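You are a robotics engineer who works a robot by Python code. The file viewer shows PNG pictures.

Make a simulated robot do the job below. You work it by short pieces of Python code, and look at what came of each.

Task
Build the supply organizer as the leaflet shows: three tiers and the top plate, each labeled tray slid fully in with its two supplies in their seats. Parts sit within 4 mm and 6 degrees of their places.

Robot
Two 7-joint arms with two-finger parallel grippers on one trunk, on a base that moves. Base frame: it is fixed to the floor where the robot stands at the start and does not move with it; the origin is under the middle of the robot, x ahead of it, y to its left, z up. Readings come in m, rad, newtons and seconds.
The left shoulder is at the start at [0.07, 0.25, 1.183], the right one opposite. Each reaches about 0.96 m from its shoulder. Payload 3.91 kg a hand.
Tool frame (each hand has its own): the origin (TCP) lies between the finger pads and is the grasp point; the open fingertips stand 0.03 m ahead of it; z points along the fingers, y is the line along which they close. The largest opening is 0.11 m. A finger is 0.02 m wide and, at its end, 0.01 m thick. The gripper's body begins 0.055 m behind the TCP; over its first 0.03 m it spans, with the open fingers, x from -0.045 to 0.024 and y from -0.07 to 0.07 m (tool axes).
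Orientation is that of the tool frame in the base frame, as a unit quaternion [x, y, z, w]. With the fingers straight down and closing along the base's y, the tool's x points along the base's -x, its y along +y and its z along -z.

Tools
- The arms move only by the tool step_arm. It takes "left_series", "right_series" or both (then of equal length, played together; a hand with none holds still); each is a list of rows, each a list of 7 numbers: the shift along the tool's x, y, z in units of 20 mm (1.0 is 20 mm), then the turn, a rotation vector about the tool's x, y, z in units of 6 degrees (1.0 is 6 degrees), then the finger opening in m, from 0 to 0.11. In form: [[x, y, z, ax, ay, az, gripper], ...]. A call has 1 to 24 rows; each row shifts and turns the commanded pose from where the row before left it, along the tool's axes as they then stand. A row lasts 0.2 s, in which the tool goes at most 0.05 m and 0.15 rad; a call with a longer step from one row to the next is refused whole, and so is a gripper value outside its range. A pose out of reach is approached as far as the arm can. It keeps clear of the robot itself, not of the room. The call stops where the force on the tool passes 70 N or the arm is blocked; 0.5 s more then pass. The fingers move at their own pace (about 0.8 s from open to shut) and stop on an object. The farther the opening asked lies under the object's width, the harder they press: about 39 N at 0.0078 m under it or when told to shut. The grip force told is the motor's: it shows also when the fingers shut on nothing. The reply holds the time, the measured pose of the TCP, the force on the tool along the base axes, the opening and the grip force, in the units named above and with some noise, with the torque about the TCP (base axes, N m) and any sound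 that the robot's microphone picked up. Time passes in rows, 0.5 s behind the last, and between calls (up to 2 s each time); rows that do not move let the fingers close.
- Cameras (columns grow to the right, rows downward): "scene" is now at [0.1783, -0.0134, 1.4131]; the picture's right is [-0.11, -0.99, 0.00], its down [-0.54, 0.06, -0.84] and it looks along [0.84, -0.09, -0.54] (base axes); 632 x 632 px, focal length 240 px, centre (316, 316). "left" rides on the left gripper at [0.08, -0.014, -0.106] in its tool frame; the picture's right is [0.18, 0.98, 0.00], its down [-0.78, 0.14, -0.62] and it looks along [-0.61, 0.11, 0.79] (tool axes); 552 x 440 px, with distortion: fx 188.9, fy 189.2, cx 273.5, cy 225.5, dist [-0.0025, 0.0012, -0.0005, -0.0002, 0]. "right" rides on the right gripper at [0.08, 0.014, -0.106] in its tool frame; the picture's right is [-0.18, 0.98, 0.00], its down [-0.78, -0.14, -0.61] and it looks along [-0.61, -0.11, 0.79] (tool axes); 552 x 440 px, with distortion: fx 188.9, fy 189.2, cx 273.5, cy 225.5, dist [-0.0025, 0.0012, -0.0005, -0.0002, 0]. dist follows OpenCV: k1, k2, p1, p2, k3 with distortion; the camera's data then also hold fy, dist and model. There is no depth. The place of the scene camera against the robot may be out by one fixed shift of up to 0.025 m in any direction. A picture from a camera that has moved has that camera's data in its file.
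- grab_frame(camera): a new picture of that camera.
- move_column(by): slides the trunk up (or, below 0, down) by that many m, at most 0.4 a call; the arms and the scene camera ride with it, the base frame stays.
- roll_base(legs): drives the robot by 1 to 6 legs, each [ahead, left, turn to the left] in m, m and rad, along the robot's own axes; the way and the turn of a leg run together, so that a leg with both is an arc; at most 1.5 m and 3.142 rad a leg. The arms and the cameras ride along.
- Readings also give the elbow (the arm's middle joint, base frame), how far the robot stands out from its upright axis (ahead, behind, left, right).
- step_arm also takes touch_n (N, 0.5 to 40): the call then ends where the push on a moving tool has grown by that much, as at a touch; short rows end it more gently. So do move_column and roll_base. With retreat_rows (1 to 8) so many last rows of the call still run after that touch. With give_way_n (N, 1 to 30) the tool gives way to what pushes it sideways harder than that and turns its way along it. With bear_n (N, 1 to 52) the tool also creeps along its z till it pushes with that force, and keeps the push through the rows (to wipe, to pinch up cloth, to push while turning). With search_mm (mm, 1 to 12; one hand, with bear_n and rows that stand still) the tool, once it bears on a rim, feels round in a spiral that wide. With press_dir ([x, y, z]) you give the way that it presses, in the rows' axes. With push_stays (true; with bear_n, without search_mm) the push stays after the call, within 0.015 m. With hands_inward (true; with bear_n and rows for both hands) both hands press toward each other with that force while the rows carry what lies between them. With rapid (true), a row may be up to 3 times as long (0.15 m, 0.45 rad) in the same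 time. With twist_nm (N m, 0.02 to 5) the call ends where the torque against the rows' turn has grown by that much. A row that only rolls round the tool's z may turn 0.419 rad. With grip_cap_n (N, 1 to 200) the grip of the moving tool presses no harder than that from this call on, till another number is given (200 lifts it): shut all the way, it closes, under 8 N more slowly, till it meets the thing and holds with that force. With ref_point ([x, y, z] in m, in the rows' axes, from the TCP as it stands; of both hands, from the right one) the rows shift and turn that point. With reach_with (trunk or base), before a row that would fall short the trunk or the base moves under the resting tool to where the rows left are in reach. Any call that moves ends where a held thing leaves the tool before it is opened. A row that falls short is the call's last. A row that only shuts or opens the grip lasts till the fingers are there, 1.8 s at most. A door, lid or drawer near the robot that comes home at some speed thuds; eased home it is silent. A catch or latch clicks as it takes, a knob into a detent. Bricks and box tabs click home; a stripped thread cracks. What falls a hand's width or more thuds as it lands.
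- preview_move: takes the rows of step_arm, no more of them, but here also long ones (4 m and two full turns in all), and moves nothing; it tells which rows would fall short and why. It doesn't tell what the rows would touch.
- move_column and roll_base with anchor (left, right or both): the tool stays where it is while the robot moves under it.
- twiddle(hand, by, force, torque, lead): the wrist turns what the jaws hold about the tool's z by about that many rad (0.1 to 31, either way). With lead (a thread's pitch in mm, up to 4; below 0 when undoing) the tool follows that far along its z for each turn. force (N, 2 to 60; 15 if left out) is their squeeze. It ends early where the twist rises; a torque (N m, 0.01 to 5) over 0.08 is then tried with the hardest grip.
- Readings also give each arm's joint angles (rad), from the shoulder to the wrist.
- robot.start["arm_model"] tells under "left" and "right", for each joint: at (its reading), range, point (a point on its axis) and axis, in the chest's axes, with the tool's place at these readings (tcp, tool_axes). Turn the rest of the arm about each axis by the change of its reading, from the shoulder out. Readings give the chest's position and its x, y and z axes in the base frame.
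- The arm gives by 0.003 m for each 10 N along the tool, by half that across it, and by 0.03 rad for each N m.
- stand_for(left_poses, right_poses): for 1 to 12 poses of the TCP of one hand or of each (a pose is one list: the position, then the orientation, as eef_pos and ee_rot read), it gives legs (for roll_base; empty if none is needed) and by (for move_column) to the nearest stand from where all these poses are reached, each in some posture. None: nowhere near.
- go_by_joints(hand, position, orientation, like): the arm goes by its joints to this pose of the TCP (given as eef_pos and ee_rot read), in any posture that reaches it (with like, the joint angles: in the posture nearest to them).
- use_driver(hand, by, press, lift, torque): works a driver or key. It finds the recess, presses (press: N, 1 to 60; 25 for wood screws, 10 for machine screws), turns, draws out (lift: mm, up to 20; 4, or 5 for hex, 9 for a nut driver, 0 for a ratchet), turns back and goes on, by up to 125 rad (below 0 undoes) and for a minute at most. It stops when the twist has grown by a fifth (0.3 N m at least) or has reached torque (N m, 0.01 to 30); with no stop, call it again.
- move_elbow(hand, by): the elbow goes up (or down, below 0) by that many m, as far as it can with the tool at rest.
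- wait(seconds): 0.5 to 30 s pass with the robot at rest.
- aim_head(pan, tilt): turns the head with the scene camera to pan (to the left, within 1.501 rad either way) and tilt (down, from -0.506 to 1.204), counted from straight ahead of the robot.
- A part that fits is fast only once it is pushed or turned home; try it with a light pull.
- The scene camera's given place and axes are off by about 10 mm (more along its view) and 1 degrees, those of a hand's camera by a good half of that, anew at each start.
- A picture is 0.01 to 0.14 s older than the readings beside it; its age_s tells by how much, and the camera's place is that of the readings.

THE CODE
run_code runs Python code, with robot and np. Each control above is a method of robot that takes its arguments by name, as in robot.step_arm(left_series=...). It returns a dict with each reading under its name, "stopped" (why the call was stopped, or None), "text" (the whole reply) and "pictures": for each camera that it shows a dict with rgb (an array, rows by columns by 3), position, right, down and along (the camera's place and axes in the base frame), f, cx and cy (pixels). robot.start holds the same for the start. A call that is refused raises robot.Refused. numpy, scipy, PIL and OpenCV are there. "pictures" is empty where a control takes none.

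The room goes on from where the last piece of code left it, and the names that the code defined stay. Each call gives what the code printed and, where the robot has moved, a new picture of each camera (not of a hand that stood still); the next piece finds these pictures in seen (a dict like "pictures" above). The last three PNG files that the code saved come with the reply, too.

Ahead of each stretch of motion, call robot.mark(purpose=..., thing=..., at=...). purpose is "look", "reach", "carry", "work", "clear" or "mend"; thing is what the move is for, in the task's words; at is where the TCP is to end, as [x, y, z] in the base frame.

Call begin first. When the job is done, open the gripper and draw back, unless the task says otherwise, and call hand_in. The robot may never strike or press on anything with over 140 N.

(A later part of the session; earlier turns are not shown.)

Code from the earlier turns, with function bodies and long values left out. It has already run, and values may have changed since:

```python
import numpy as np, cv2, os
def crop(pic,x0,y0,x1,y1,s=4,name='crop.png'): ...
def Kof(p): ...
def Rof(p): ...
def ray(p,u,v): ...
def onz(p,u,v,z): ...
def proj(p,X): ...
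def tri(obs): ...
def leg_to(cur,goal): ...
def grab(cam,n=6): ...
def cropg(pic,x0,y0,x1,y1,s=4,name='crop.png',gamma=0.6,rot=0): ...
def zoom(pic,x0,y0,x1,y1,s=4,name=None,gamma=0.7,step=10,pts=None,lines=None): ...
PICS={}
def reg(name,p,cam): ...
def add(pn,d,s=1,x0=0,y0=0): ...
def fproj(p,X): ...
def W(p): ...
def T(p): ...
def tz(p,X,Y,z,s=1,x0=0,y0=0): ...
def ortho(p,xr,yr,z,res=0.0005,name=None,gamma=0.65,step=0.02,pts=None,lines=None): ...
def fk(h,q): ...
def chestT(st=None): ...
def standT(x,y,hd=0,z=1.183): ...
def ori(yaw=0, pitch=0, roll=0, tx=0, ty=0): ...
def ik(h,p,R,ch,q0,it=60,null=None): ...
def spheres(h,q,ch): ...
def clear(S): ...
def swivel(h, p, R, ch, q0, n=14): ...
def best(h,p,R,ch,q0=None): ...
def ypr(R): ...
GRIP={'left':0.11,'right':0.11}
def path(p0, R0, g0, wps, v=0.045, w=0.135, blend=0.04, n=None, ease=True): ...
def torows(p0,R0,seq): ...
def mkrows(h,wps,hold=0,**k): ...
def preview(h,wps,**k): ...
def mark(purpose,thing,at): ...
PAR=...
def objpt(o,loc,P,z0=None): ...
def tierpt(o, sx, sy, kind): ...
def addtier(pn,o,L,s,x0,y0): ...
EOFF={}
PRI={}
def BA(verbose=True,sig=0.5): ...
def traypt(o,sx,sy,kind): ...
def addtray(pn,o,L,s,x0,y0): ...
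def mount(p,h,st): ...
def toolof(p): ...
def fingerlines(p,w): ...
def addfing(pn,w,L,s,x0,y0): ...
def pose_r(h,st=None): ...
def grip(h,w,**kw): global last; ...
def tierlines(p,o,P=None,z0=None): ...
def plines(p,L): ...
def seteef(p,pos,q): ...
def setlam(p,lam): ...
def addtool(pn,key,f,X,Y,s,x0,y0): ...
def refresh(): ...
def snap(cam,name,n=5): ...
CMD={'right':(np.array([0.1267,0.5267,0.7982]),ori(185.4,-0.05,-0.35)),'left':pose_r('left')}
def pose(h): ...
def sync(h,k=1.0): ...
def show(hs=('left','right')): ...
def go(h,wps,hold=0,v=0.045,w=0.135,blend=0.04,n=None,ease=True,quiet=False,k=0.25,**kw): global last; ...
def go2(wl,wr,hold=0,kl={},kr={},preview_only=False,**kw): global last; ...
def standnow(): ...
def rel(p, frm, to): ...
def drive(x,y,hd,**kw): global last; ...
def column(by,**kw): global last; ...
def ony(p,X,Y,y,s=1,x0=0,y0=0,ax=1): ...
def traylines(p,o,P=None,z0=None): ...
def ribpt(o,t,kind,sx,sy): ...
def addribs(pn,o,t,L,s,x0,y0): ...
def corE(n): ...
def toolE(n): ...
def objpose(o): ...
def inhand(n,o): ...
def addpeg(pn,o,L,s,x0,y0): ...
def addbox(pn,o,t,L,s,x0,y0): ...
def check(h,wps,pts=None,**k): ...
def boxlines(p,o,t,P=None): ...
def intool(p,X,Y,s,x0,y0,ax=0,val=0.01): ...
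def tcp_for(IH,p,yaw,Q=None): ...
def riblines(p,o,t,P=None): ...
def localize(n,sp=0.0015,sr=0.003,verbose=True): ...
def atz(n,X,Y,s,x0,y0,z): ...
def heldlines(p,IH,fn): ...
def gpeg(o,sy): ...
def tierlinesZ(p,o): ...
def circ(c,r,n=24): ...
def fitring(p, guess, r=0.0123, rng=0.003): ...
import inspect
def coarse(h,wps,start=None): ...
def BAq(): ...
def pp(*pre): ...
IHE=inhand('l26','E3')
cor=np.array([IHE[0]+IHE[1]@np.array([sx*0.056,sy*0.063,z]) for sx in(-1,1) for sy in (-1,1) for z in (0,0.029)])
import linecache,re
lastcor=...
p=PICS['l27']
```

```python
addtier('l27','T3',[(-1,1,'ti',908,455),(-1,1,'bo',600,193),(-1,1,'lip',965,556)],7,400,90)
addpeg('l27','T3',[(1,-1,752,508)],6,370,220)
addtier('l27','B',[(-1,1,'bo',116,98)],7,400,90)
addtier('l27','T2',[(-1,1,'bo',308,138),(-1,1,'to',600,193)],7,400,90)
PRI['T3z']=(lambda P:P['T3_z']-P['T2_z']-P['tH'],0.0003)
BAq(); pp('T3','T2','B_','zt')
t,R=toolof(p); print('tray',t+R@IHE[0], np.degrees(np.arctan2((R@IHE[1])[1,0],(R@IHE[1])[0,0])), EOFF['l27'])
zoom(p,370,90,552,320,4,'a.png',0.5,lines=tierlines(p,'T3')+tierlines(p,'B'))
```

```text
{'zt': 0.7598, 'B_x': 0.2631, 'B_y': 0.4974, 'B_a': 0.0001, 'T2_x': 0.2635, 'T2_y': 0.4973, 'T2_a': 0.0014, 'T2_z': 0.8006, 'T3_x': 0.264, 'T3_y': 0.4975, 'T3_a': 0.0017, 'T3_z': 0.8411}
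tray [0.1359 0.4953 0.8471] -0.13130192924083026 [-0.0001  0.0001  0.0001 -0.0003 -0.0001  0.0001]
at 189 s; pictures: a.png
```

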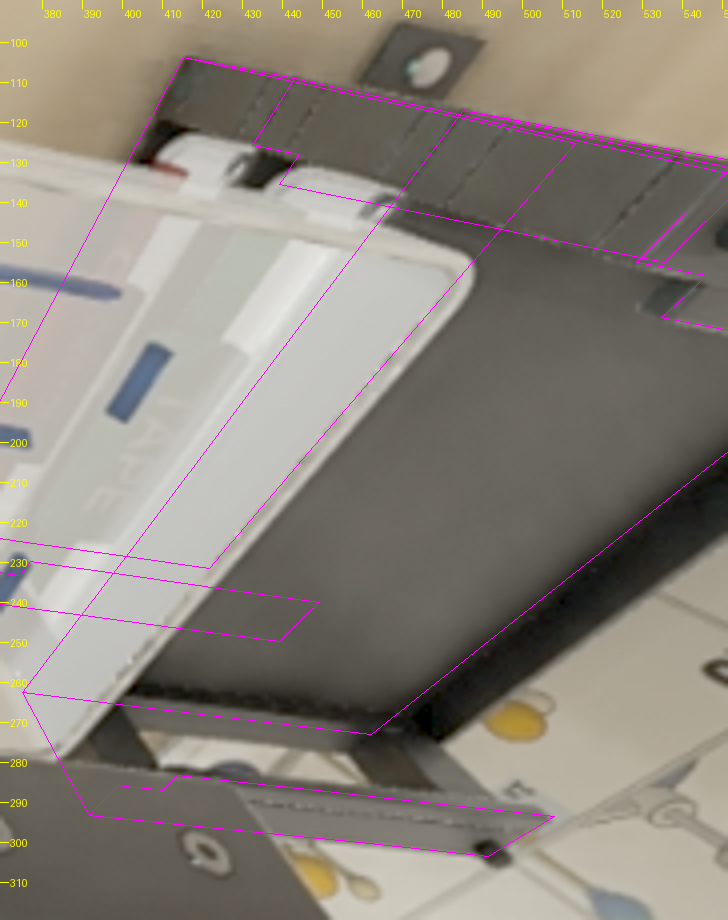

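```python
posE=np.array([0.2645,0.4975,0.8462])
home,Rh=tcp_for(IHE,posE,0.08); print(home,CMD['left'][0])
mark('work','ERASERS tray',home)
r=go('left',[(np.array([0.080,home[1],home[2]]),Rh,None),(np.array([0.2045,home[1],home[2]]),Rh,None)],v=0.006,touch_n=6,blend=0.004)
print(r['text'][-400:])
snap('left','l28'); p=PICS['l28']
t,R=toolof(p); print('tray',t+R@IHE[0])
zoom(p,230,70,552,320,3,'a.png',0.6,lines=heldlines(p,IHE,traylines)+tierlines(p,'T3'))
```

```text
[0.2005 0.4969 0.8901] [0.0727 0.4959 0.8907]
left p [0.2009 0.4964 0.8918] ypr [-90.35   0.11  -0.02] err mm [-3.6 -0.4  1.7] w 0.0218 gf 39.4 F [-1.7  0.3 -1.9] M [ 0.02  0.06 -0.01] q [ 0.86  0.42 -1.48  1.88  0.88 -1.56 -0.14] elb [0.134 0.861 1.099] clr [0.15  0.181 0.317]
t 195.6 stopped stopped in row 23 (left hand): the force on the tool changed by as much as was asked; the commanded pose now lies on the row's line, as far along as the tool got ["left joints allow a turn about the tool's z of: [3.142, -4.014]", "stopped in row 23 (left hand): the force on the tool changed by as much as was asked; the commanded pose now lies on the row's line, as far along as the tool got"] chest [-0.219  0.467  1.342]
 y, heading: [0.8218, 0.5045, -1.183]
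stands out: [0.638, 0.29, 0.46, 0.621]
chest position: [0.8181, 0.4978, 1.3419]
chest axes: [[0.3767, -0.9263, -0.0034], [0.9263, 0.3767, 0.001], [0.0003, -0.0036, 1.0]]
head pan, tilt: [0.002, 0.948]
stopped in row 23 (left hand): the force on the tool changed by as much as was asked; the commanded pose now lies on the row's line, as far along as the tool got
tray [0.2648 0.496  0.8479]
at 196 s; pictures: scene, left, a.png
```

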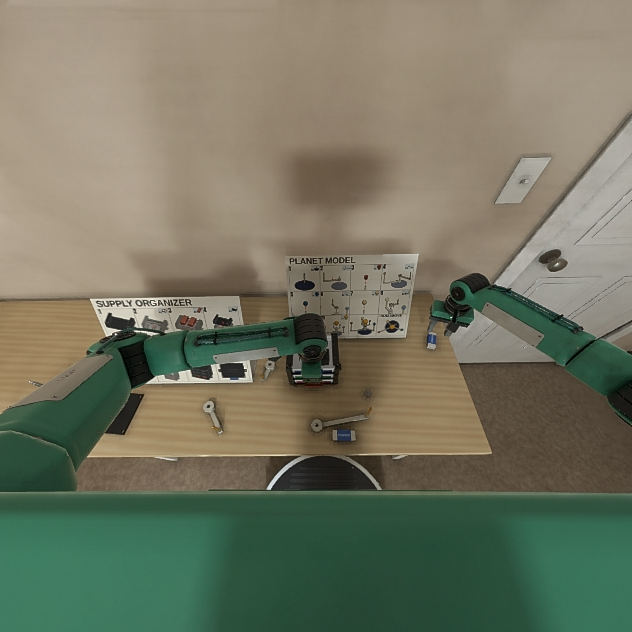

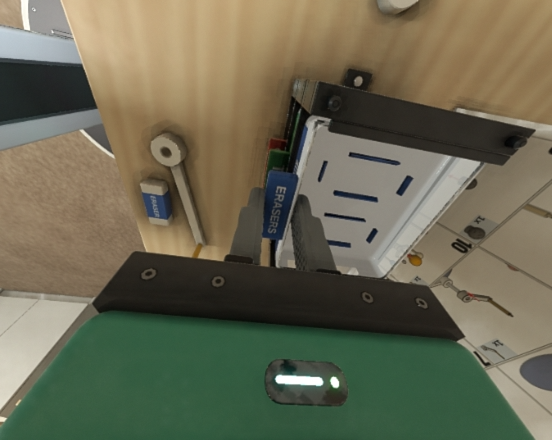

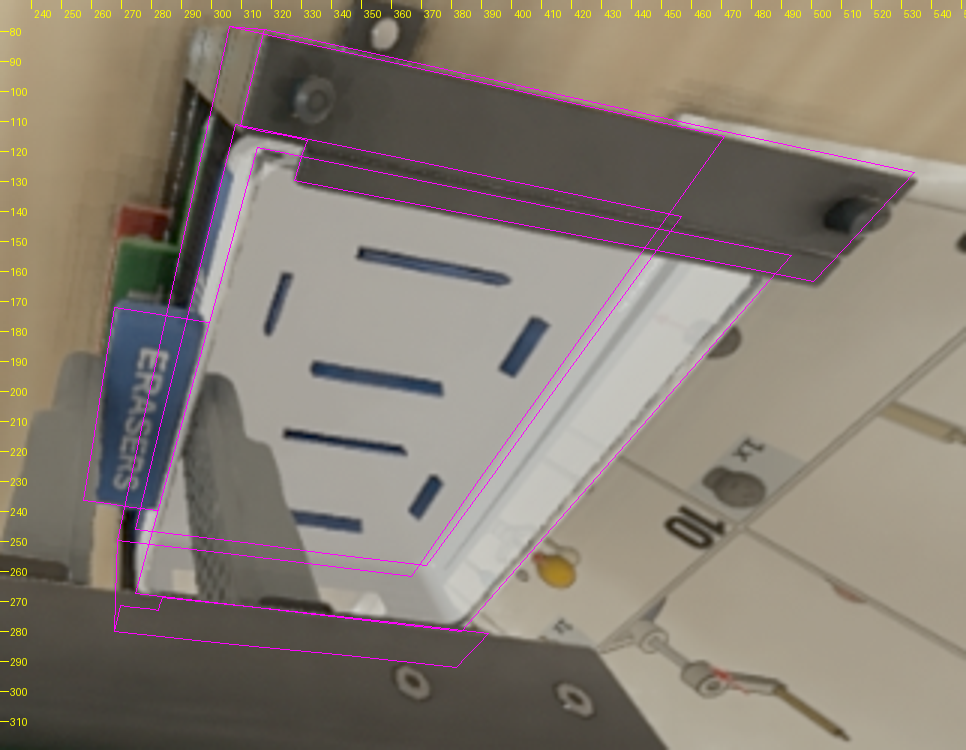

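```python
pc,Rc=CMD['left']; print(pc)
r=go('left',[(np.array([pc[0]-0.0003,pc[1]+0.0007,pc[2]-0.0042]),Rc,None)],v=0.002,hold=2,touch_n=4)
snap('left','l29'); p=PICS['l29']
t,R=toolof(p); print('tray',t+R@IHE[0])
zoom(p,120,120,220,260,7,'a.png',0.7)
zoom(p,290,70,552,300,4,'b.png',0.6)
```

```text
[0.2009 0.4964 0.8918]
left p [0.2017 0.4956 0.8901] ypr [-90.13  -0.11   0.02] err mm [ 1.2 -1.5  2.5] w 0.0218 gf 38.6 F [-0.4 -0.4  0.5] M [ 0.03 -0.02  0.03] q [ 0.85  0.42 -1.48  1.87  0.88 -1.56 -0.14] elb [0.133 0.858 1.097] clr [0.149 0.18  0.318]
t 197.0 stopped stopped in row 5 (left hand): the force on the tool changed by as much as was asked; the commanded pose now lies on the row's line, as far along as the tool got ["left joints allow a turn about the tool's z of: [3.142, -4.014]", "stopped in row 5 (left hand): the force on the tool changed by as much as was asked; the commanded pose now lies on the row's line, as far along as the tool got"] chest [-0.219  0.467  1.342]
tray [0.2652 0.4965 0.8457]
at 197 s; pictures: scene, a.png, b.png
```

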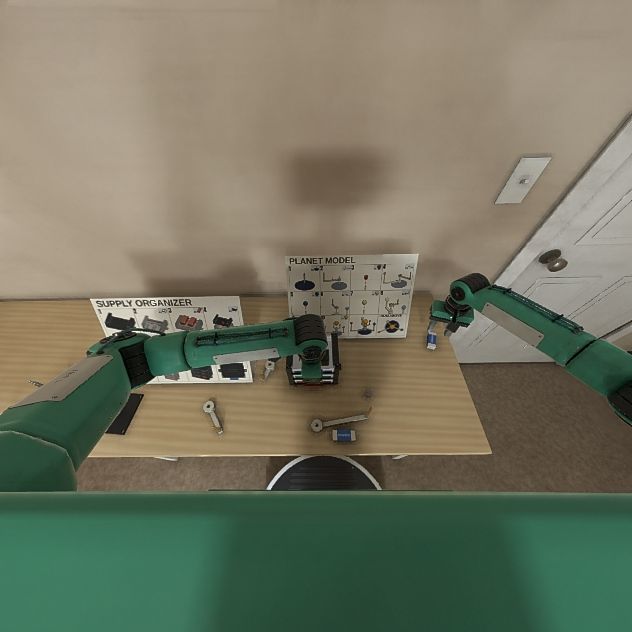

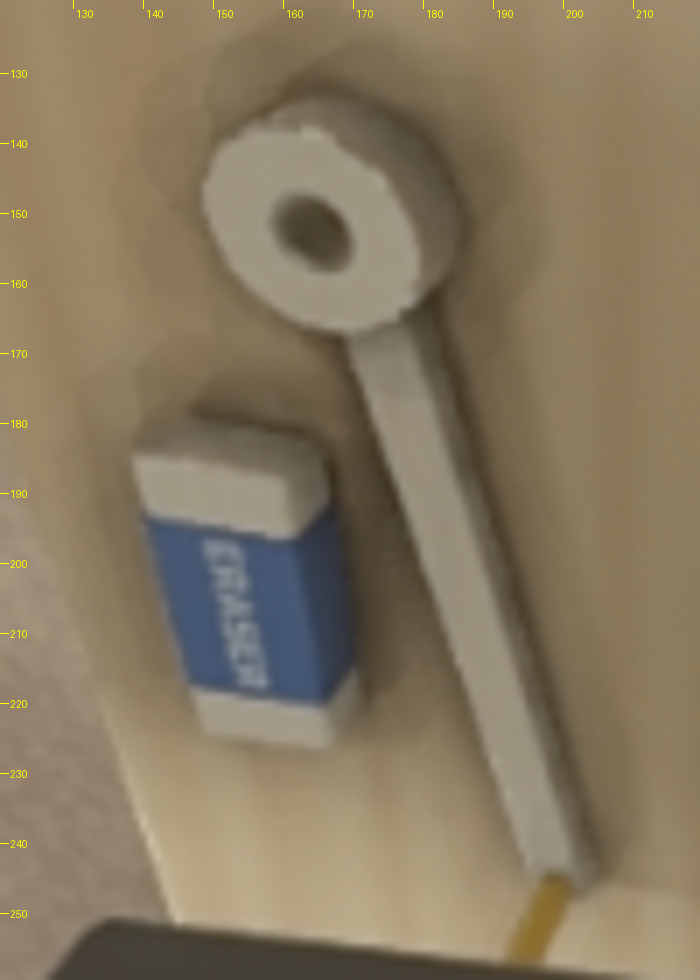

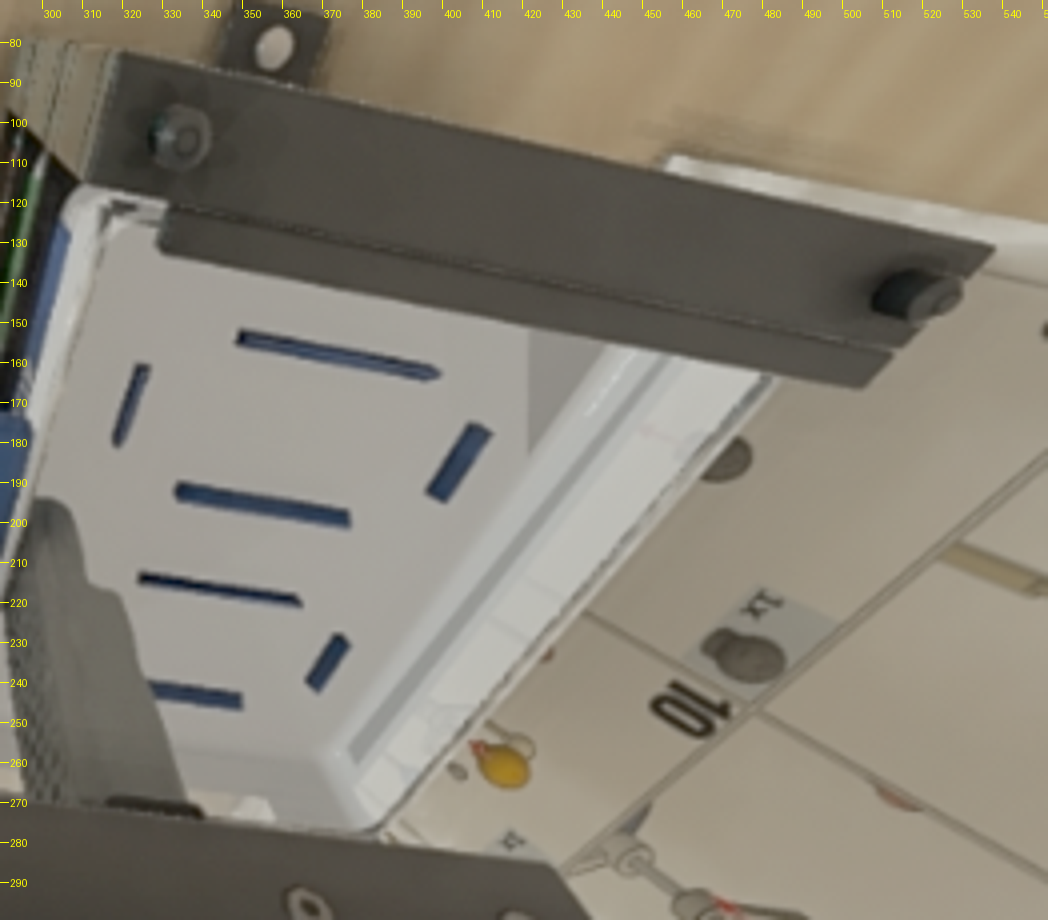

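```python
PAR.update({'R1_x':0.05,'R1_y':0.411,'R1_a':np.pi/2})
addbox('l29','R1','e',[(1,1,1,132,457),(1,-1,1,285,477),(-1,-1,1,328,745),(-1,1,1,203,735),(1,-1,0,324,438),(-1,-1,0,364,697)],7,120,120)
for k in 'xyaz': PAR['T3b_'+k]=PAR['T3_'+k]
addtier('l29','T3b',[(-1,1,'to',117,50),(-1,1,'ti',87,184),(1,1,'to',997,247),(1,1,'ti',897,349),(-1,1,'lip',155,251)],4,290,70)
addpeg('l29','T3b',[(-1,1,187,140),(1,1,945,298)],4,290,70)
PRI['T3bz']=(lambda P:P['T3b_z']-P['T2_z']-P['tH'],0.0003)
BAq(); pp('R1','T3','eL','eW','eH','zt')
p=PICS['l29']
for z in (0.768,0.772,0.776): print(z,[np.round(tz(p,x,y,z,7,120,120)[:2],4) for x,y in [(348,340),(440,610),(530,868)]])
print('pin base',tz(p,555,878,0.772,7,120,120))
e1=np.array([PAR['R1_x'],PAR['R1_y'],0.797]); yaw1=np.degrees(PAR['R1_a'])-180; print(e1,yaw1)
pc,Rc=CMD['left']
w=[(np.array([pc[0],pc[1],0.935]),None,0.036),(np.array([0.12,0.46,0.93]),None,0.036),(np.array([e1[0],e1[1]+0.005,0.89]),ori(yaw1,0,0),0.036),(e1,ori(yaw1,0,0),0.036)]
check('left',w); coarse('left',w)
```

```text
{'zt': 0.7597, 'eL': 0.0625, 'eW': 0.0252, 'eH': 0.0168, 'T3_x': 0.2638, 'T3_y': 0.4975, 'T3_a': 0.0009, 'T3_z': 0.8414, 'R1_x': 0.0507, 'R1_y': 0.4107, 'R1_a': 1.5382, 'T3b_x': 0.2647, 'T3b_y': 0.4968, 'T3b_a': 0.0017, 'T3b_z': 0.8416}
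0.768 [array([0.0756, 0.4657]), array([0.0846, 0.4118]), array([0.0966, 0.3429])]
0.772 [array([0.0776, 0.4676]), array([0.0864, 0.4147]), array([0.0982, 0.347 ])]
0.776 [array([0.0795, 0.4695]), array([0.0882, 0.4175]), array([0.0998, 0.3511])]
pin base [0.1035 0.3448 0.772 ]
[0.0507 0.4107 0.797 ] -91.86920476747436
9 rows; min clr [0.153 0.185 0.312] at [0 0 0] ik True q [ 0.65  0.21 -1.71  1.8   0.62 -1.51  0.1 ]
every row is in reach
at 197 s; pictures: scene
```

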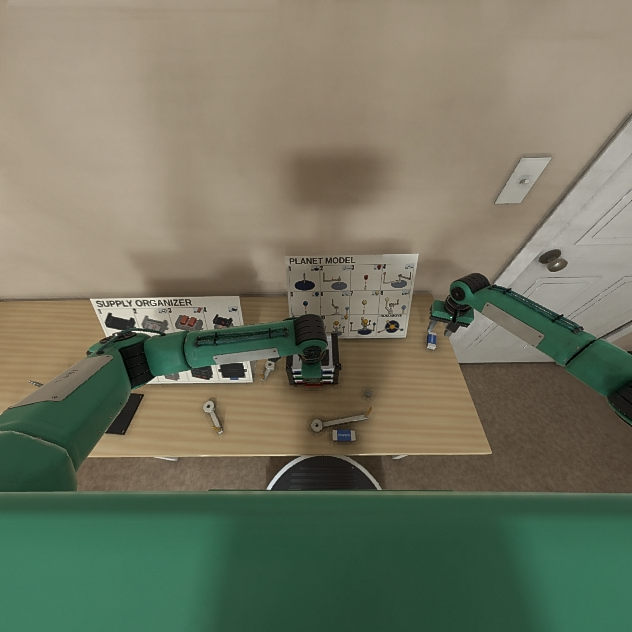

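```python
mark('clear','ERASERS tray',[pc[0],pc[1],0.925])
r=grip('left',0.036)
mark('reach','eraser 1',e1)
w=[(np.array([pc[0],pc[1],0.928]),None,0.036),(np.array([0.11,0.455,0.925]),None,0.036),(np.array([e1[0],e1[1]+0.004,0.885]),ori(yaw1,0,0),0.036),(np.array([e1[0],e1[1],0.84]),ori(yaw1,0,0),0.036)]
r=go('left',w,hold=1,blend=0.02,v=0.035)
snap('left','l30'); snap('scene','s12'); p=PICS['l30']
zoom(p,220,90,360,260,6,'a.png',0.7,lines=boxlines(p,'R1','e'))
ps=PICS['s12']; zoom(ps,275,320,355,395,12,'c.png',0.6)
```

```text
left p [0.199  0.4969 0.8888] ypr [-90.13  -0.13  -0.09] err mm [-2.7  1.2 -1.3] w 0.0359 gf 0.0 F [-1.2 -0.5  0.7] M [ 0.01 -0.    0.01] q [ 0.85  0.42 -1.48  1.88  0.88 -1.56 -0.14] elb [0.133 0.865 1.096] clr [0.148 0.18  0.318]
  meanF [-0.08 -0.    0.12]
t 198.2 stopped None ["left joints allow a turn about the tool's z of: [3.142, -4.014]"] chest [-0.219  0.467  1.342]
left p [0.048  0.4128 0.8384] ypr [-91.99   0.25   0.07] err mm [-2.7  2.1 -1.6] w 0.0359 gf 0.0 F [-0.8  0.4 -0.2] M [0.02 0.   0.02] q [ 0.67  0.21 -1.68  1.91  0.64 -1.6   0.13] elb [0.092 0.786 1.03 ] clr [0.174 0.286 0.444]
t 200.4 stopped None ["left joints allow a turn about the tool's z of: [3.84, -3.84]"] chest [-0.22   0.467  1.342]
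at 200 s; pictures: scene, left, a.png, c.png
```

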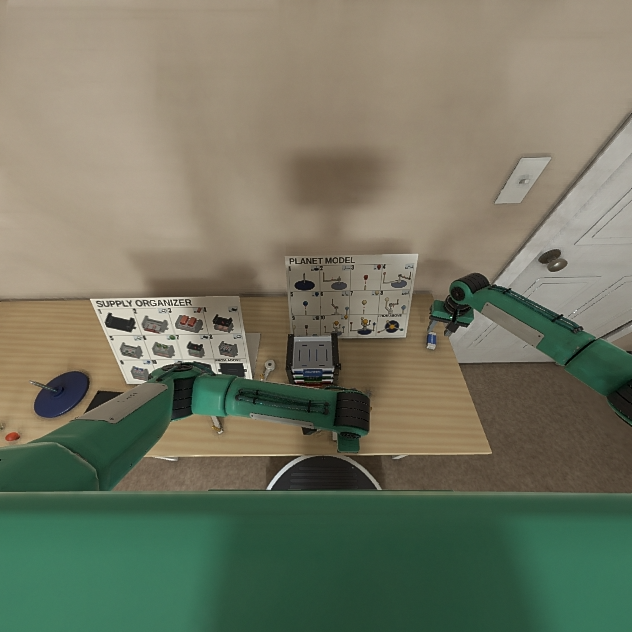

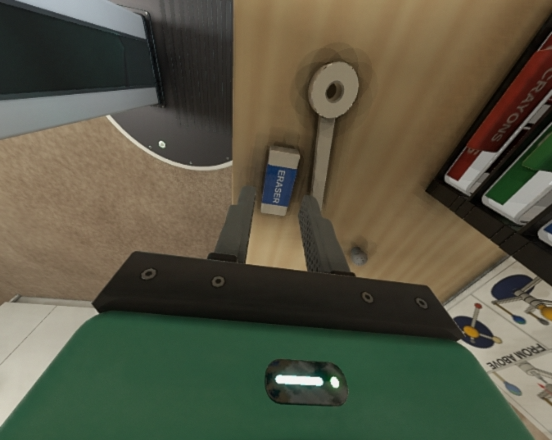

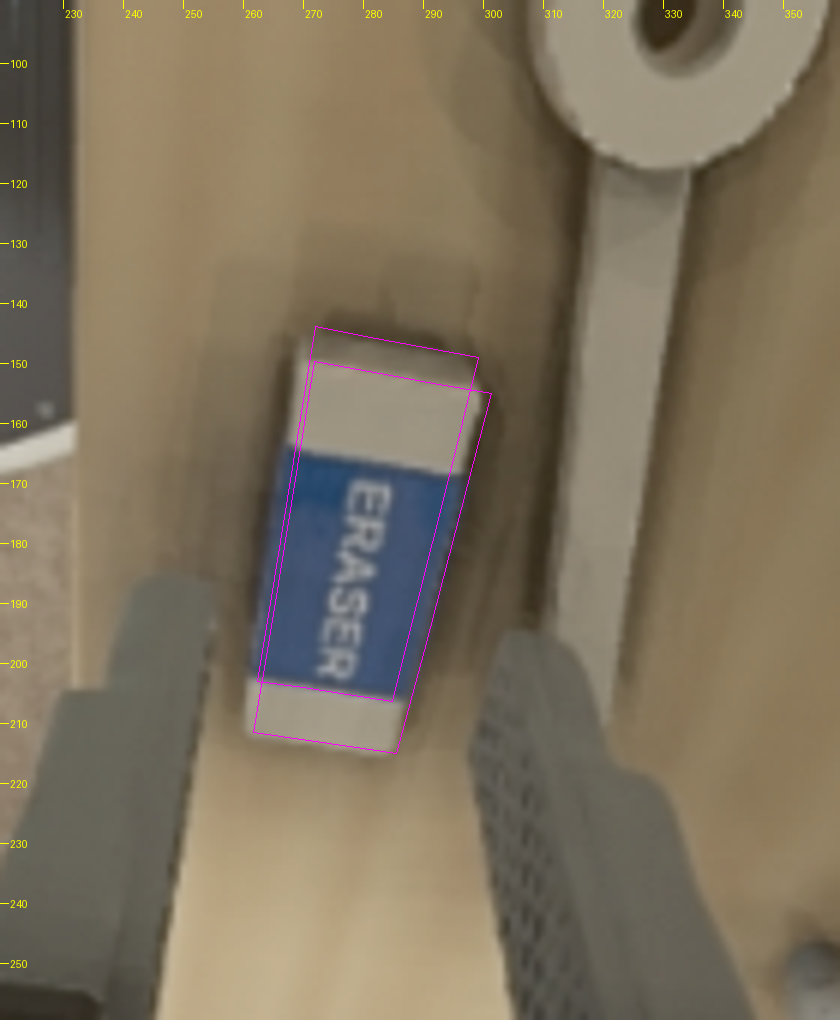

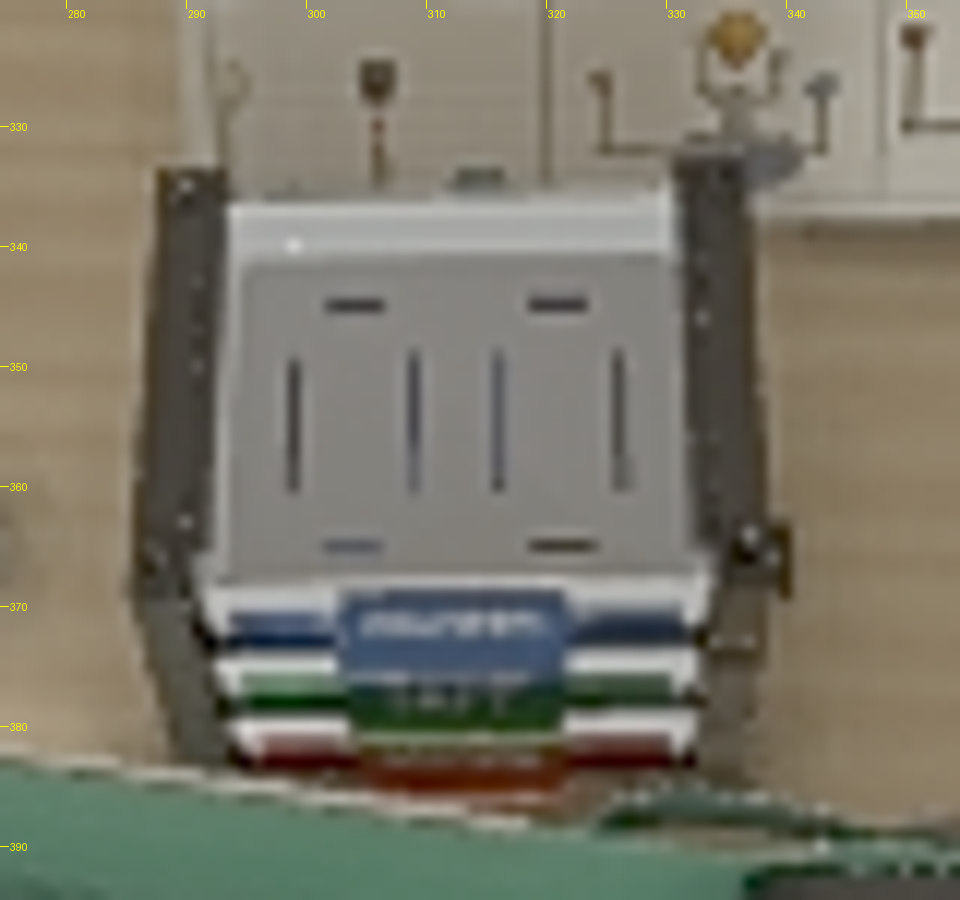

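```python
addbox('l30','R1','e',[(1,1,1,298,358),(1,-1,1,484,392),(-1,-1,1,393,756),(-1,1,1,243,733)],6,220,90)
addbox('r36','R2','e',[(-1,-1,1,308,268),(-1,1,1,486,236),(1,1,1,535,606),(1,-1,1,388,630)],6,200,100)
BAq(); pp('R1','R2','eL','eW','eH','zt')
snap('right','r37'); p=PICS['r37']; zoom(p,200,100,350,240,6,'b.png',0.8,lines=boxlines(p,'R2','e'))
p=PICS['l30']
for z in (0.768,0.772,0.776): print(z,[np.round(tz(p,x,y,z,6,220,90)[:2],4) for x,y in [(585,250),(560,500),(548,620)]])
print(pose_r('left')[0],CMD['left'][0],pose_r('right')[0],CMD['right'][0])
```

```text
{'zt': 0.7597, 'eL': 0.063, 'eW': 0.0257, 'eH': 0.0166, 'R2_x': 0.3587, 'R2_y': 0.0732, 'R2_a': -0.3152, 'R1_x': 0.0497, 'R1_y': 0.4104, 'R1_a': 1.5407}
0.768 [array([0.0741, 0.4597]), array([0.0803, 0.4245]), array([0.084 , 0.4037])]
0.772 [array([0.0732, 0.4604]), array([0.0792, 0.426 ]), array([0.0828, 0.4058])]
0.776 [array([0.0722, 0.4611]), array([0.0781, 0.4275]), array([0.0816, 0.4078])]
[0.048  0.4128 0.8384] [0.0501 0.4112 0.8396] [0.3617 0.0724 0.85  ] [0.3592 0.0731 0.8507]
at 200 s; pictures: b.png
```

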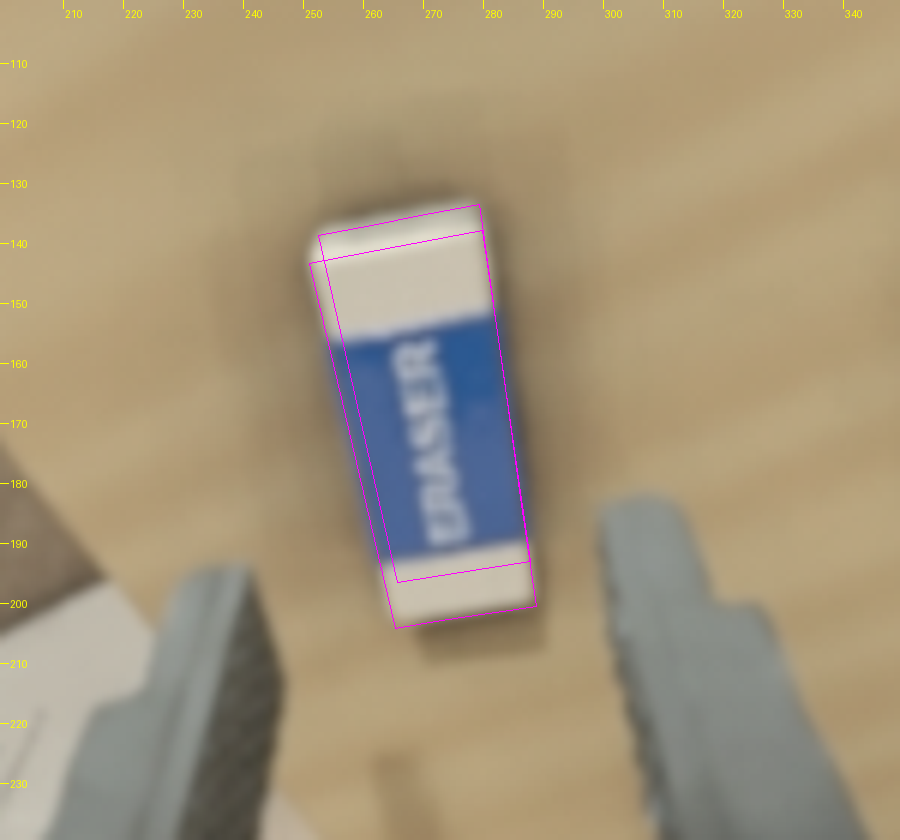

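```python
p=PICS['l24']
# step 9 centre on the leaflet plane
def onleaf(p,u,v):
    a=tz(p,u,v,0.76); b=tz(p,u,v,0.90); d=b-a
    s_=(0.211+(a[2]-0.76)*0.577-a[0])/(d[0]-0.577*d[2]); return a+s_*d
c9=onleaf(p,203,196); print(c9)
res=[]
for n,q in PICS.items():
    try:
        cq=cor(q); uv=fproj(cq,W(np.array([c9,c9+[0,0.01,0],c9+[0.005,0,0.0087]])))
        if (W(c9)-cq['position'])@cq['along']>0 and 5<uv[0,0]<q['rgb'].shape[1]-5 and 5<uv[0,1]<q['rgb'].shape[0]-5:
            res.append((abs(np.cross(uv[1]-uv[0],uv[2]-uv[0]))**.5,n,uv[0]))
    except Exception as e: pass
res.sort(key=lambda a:-a[0]); print(res[:8])
```

```text
[0.2335 1.0583 0.7989]
[(np.float64(10.828255635163204), 'l2', array([431.921 ,  27.3007])), (np.float64(7.4324271053471955), 'l26', array([192.5425, 295.0778])), (np.float64(6.3215106845876905), 'l25', array([206.154 , 257.6824])), (np.float64(5.184790342913861), 'l23', array([190.2513, 216.9624])), (np.float64(4.80732598875598), 'l1', array([355.8687, 193.6457])), (np.float64(4.359940793958698), 'l24', array([203., 196.])), (np.float64(3.010027511006808), 's5', array([128.4898, 365.1907])), (np.float64(2.959975497218583), 's3', array([183.7138, 340.0642]))]
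at 200 s; pictures: none, as the robot has not moved
```

```python
q=PICS['l2']; zoom(q,370,0,500,90,8,'a.png',1.0)
q=PICS['l1']; zoom(q,325,165,395,225,14,'b.png',1.0)
q=PICS['l26']; zoom(q,40,0,220,260,4,'c.png',0.8)
```

```text
at 200 s; pictures: a.png, b.png, c.png
```

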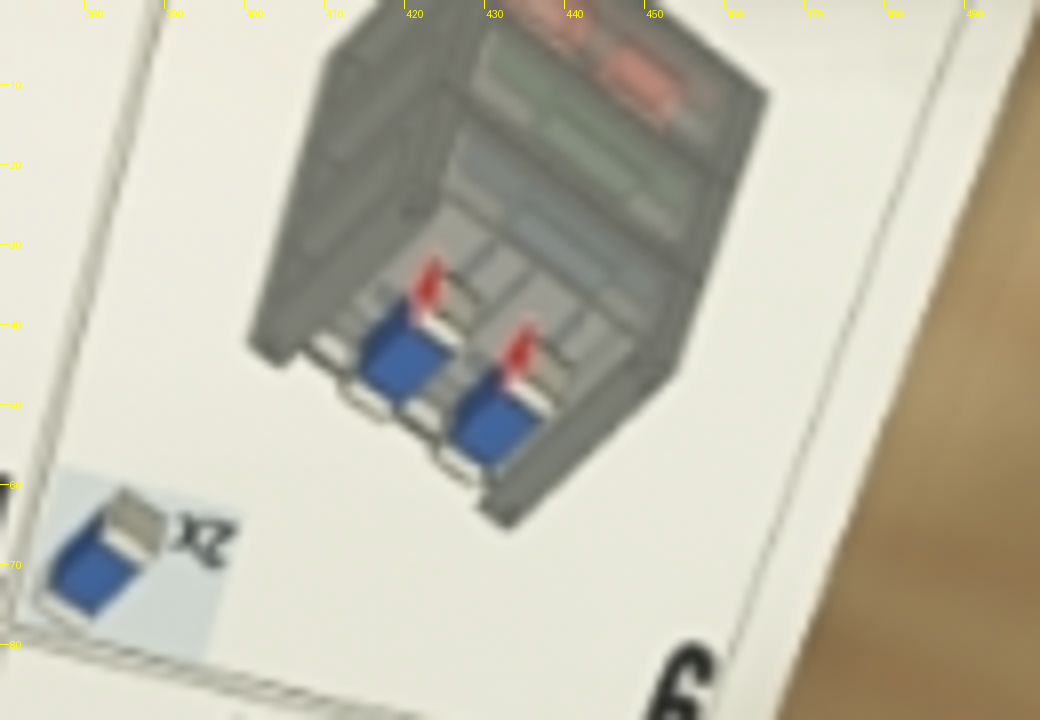

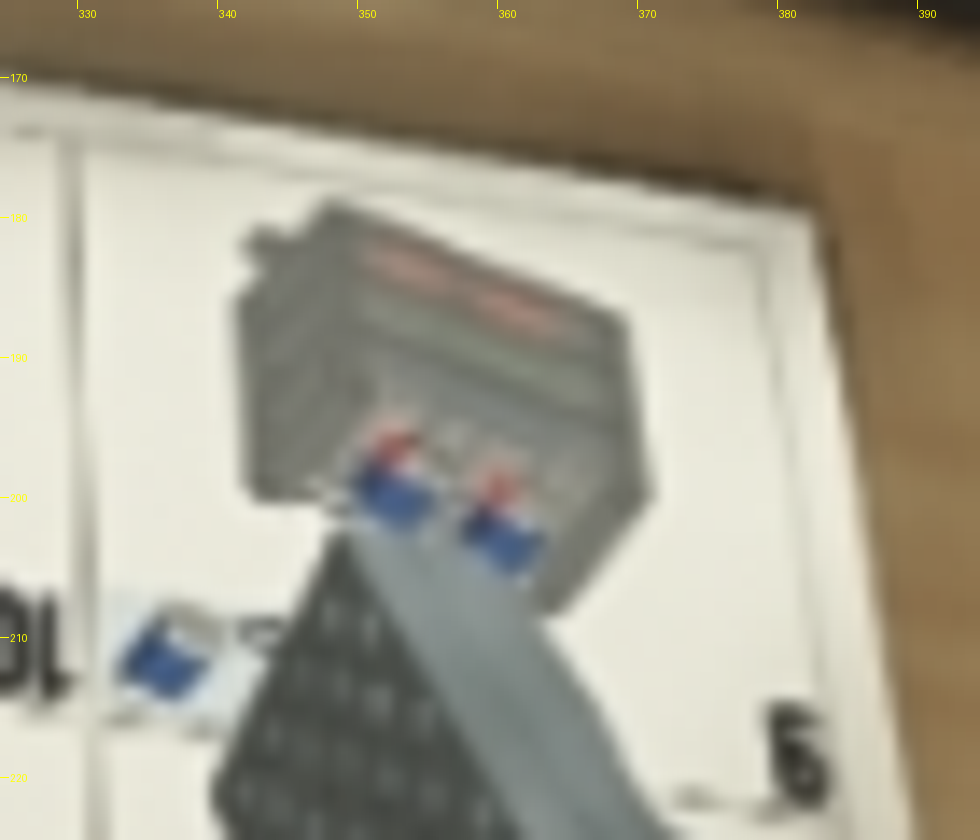

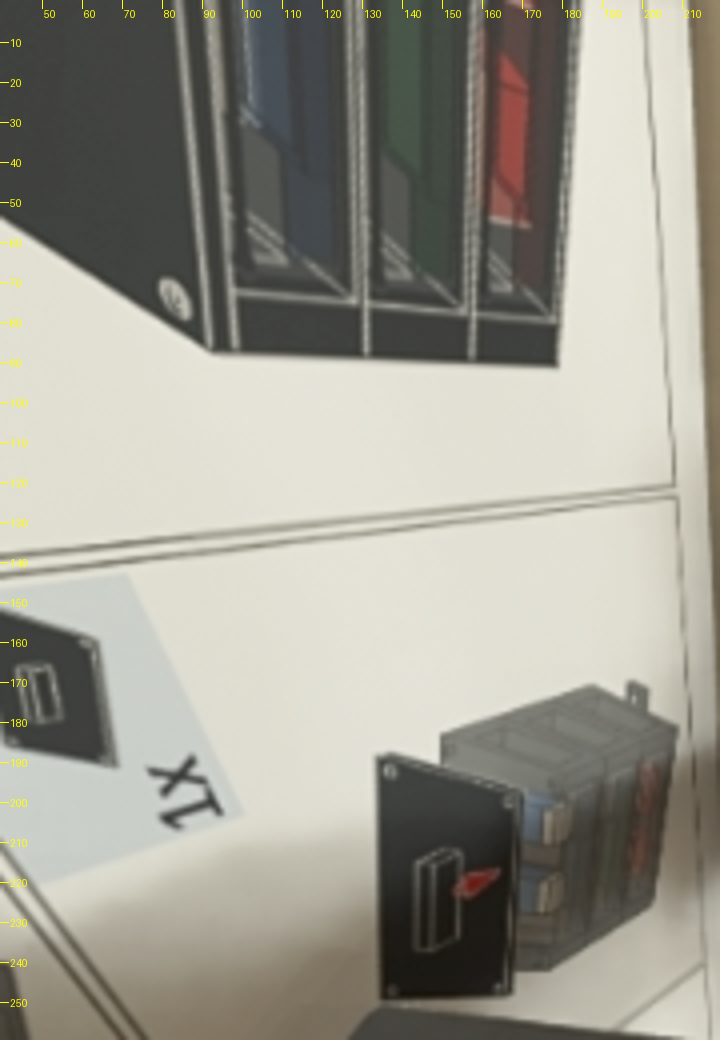

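```python
e1=objpt('R1',np.array([-0.004,0.0004,0.0373]),PAR); yaw1=np.degrees(PAR['R1_a'])-180
e2=objpt('R2',np.array([0,0,0.0373]),PAR); yaw2=np.degrees(PAR['R2_a']); print(e1,yaw1,e2,yaw2)
mark('reach','the two erasers',e1)
wl=[(np.array([e1[0],e1[1],0.82]),ori(yaw1,0,0),0.035),(e1,ori(yaw1,0,0),0.035)]
wr=[(np.array([e2[0],e2[1],0.825]),ori(yaw2,0,0),0.040),(e2,ori(yaw2,0,0),0.040)]
r=go2(wl,wr,hold=1,kl=dict(v=0.009,blend=0.01),kr=dict(v=0.011,blend=0.01),touch_n=6)
snap('left','l31'); p=PICS['l31']; zoom(p,220,110,360,270,6,'a.png',0.7,lines=boxlines(p,'R1','e'))
```

```text
[0.0492 0.4064 0.797 ] -91.72578036583948 [0.3587 0.0732 0.797 ] -18.061058822315186
left p [0.0491 0.4082 0.796 ] ypr [-91.99   0.25   0.07] err mm [-0.   1.8 -1. ] w 0.0359 gf 0.0 F [-0.5 -1.  -1. ] M [ 0.    0.   -0.01] q [ 0.64  0.2  -1.71  1.8   0.61 -1.51  0.1 ] elb [0.084 0.779 1.027] clr [0.178 0.267 0.452]
right p [0.3593 0.0735 0.7982] ypr [-17.72  -0.16   0.17] err mm [0.6 0.3 1.2] w 0.0405 gf 0.1 F [-0.5 -0.6  0. ] M [ 0.   -0.02  0.05] q [ 0.64  0.77 -0.99  1.3   1.   -1.27  0.72] elb [ 0.03  -0.048  1.109] clr [0.549 0.03  0.183]
t 203.8 stopped None ["left joints allow a turn about the tool's z of: [3.84, -3.84]", "right joints allow a turn about the tool's z of: [3.316, -3.84]"] chest [-0.22   0.467  1.343]
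at 204 s; pictures: scene, right, left, a.png
```

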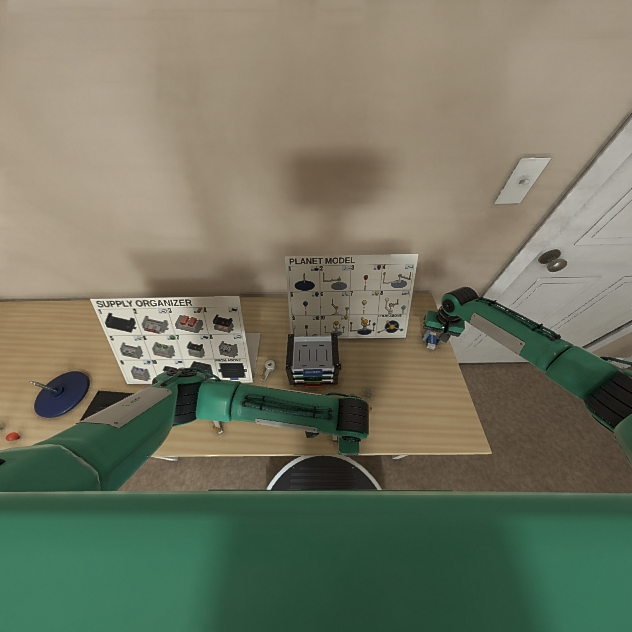

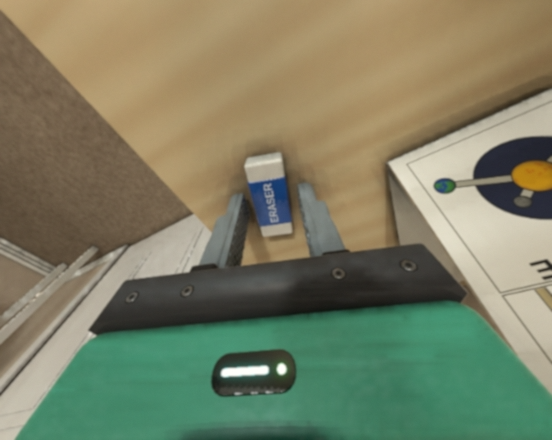

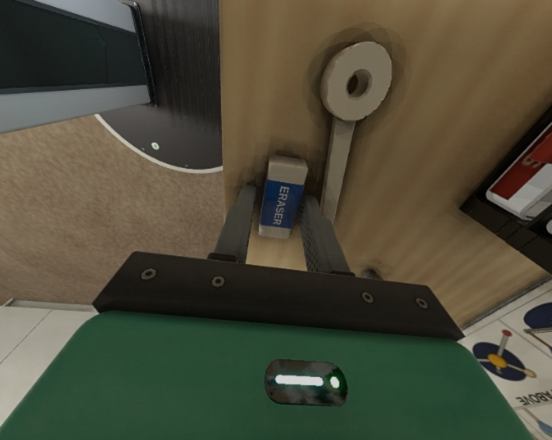

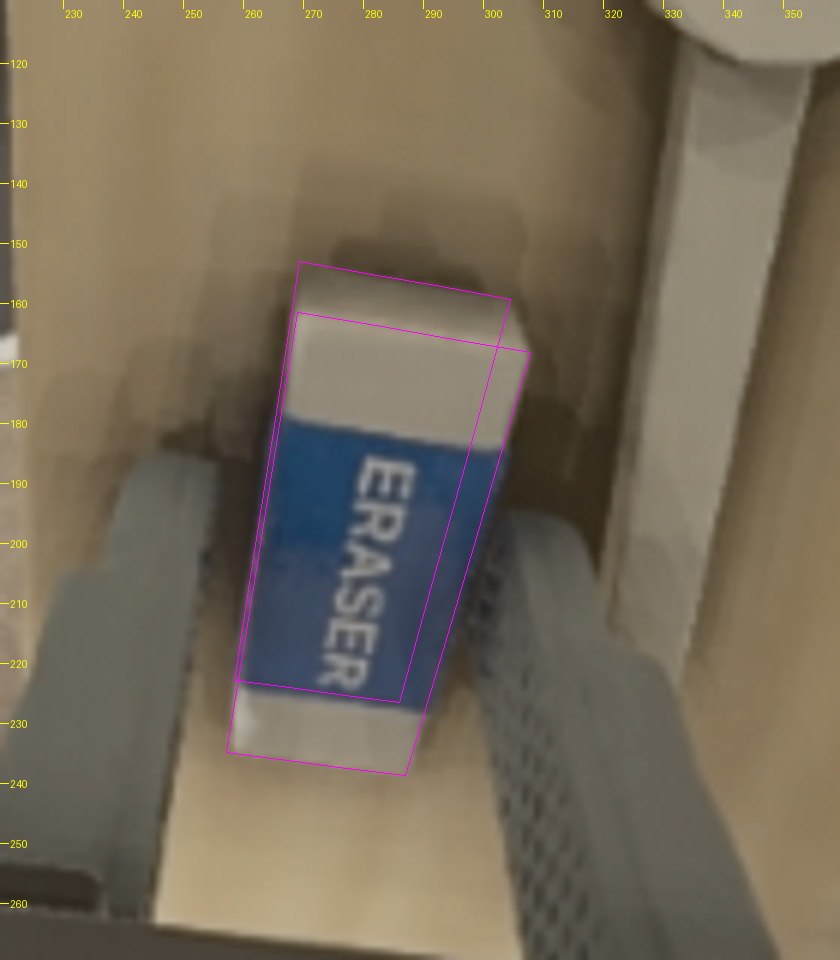

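```python
last=robot.step_arm(left_series=[[0,0,0,0,0,0,0.0]],right_series=[[0,0,0,0,0,0,0.0]],grip_cap_n=18); GRIP['left']=GRIP['right']=0.0; show(['left','right'])
snap('left','l32'); snap('right','r38')
p=PICS['l32']; zoom(p,230,130,340,260,7,'a.png',0.7,lines=boxlines(p,'R1','e'))
p=PICS['r38']; zoom(p,220,130,330,260,7,'b.png',0.7,lines=boxlines(p,'R2','e'))
```

```text
left p [0.0491 0.4086 0.796 ] ypr [-91.99  -0.07   0.25] err mm [-0.   1.8 -0.7] w 0.0258 gf 19.5 F [0.7 1.4 1.7] M [-0.01  0.05 -0.01] q [ 0.64  0.2  -1.71  1.8   0.6  -1.52  0.1 ] elb [0.083 0.775 1.027] clr [0.178 0.268 0.452]
  meanF [-0.24  0.22  0.58]
right p [0.3588 0.0733 0.7982] ypr [-17.72  -0.     0.  ] err mm [ 0.  -0.1  0.9] w 0.026 gf 19.2 F [-0.1 -0.7  1.1] M [-0.05 -0.03 -0.02] q [ 0.63  0.78 -0.99  1.3   1.   -1.26  0.72] elb [ 0.028 -0.049  1.11 ] clr [0.549 0.031 0.184]
  meanF [ 0.14 -0.03  0.15]
t 205.3 stopped None ["left joints allow a turn about the tool's z of: [3.84, -3.84]", "right joints allow a turn about the tool's z of: [3.316, -3.84]"] chest [-0.22   0.467  1.343]
at 205 s; pictures: scene, right, left, a.png, b.png
```

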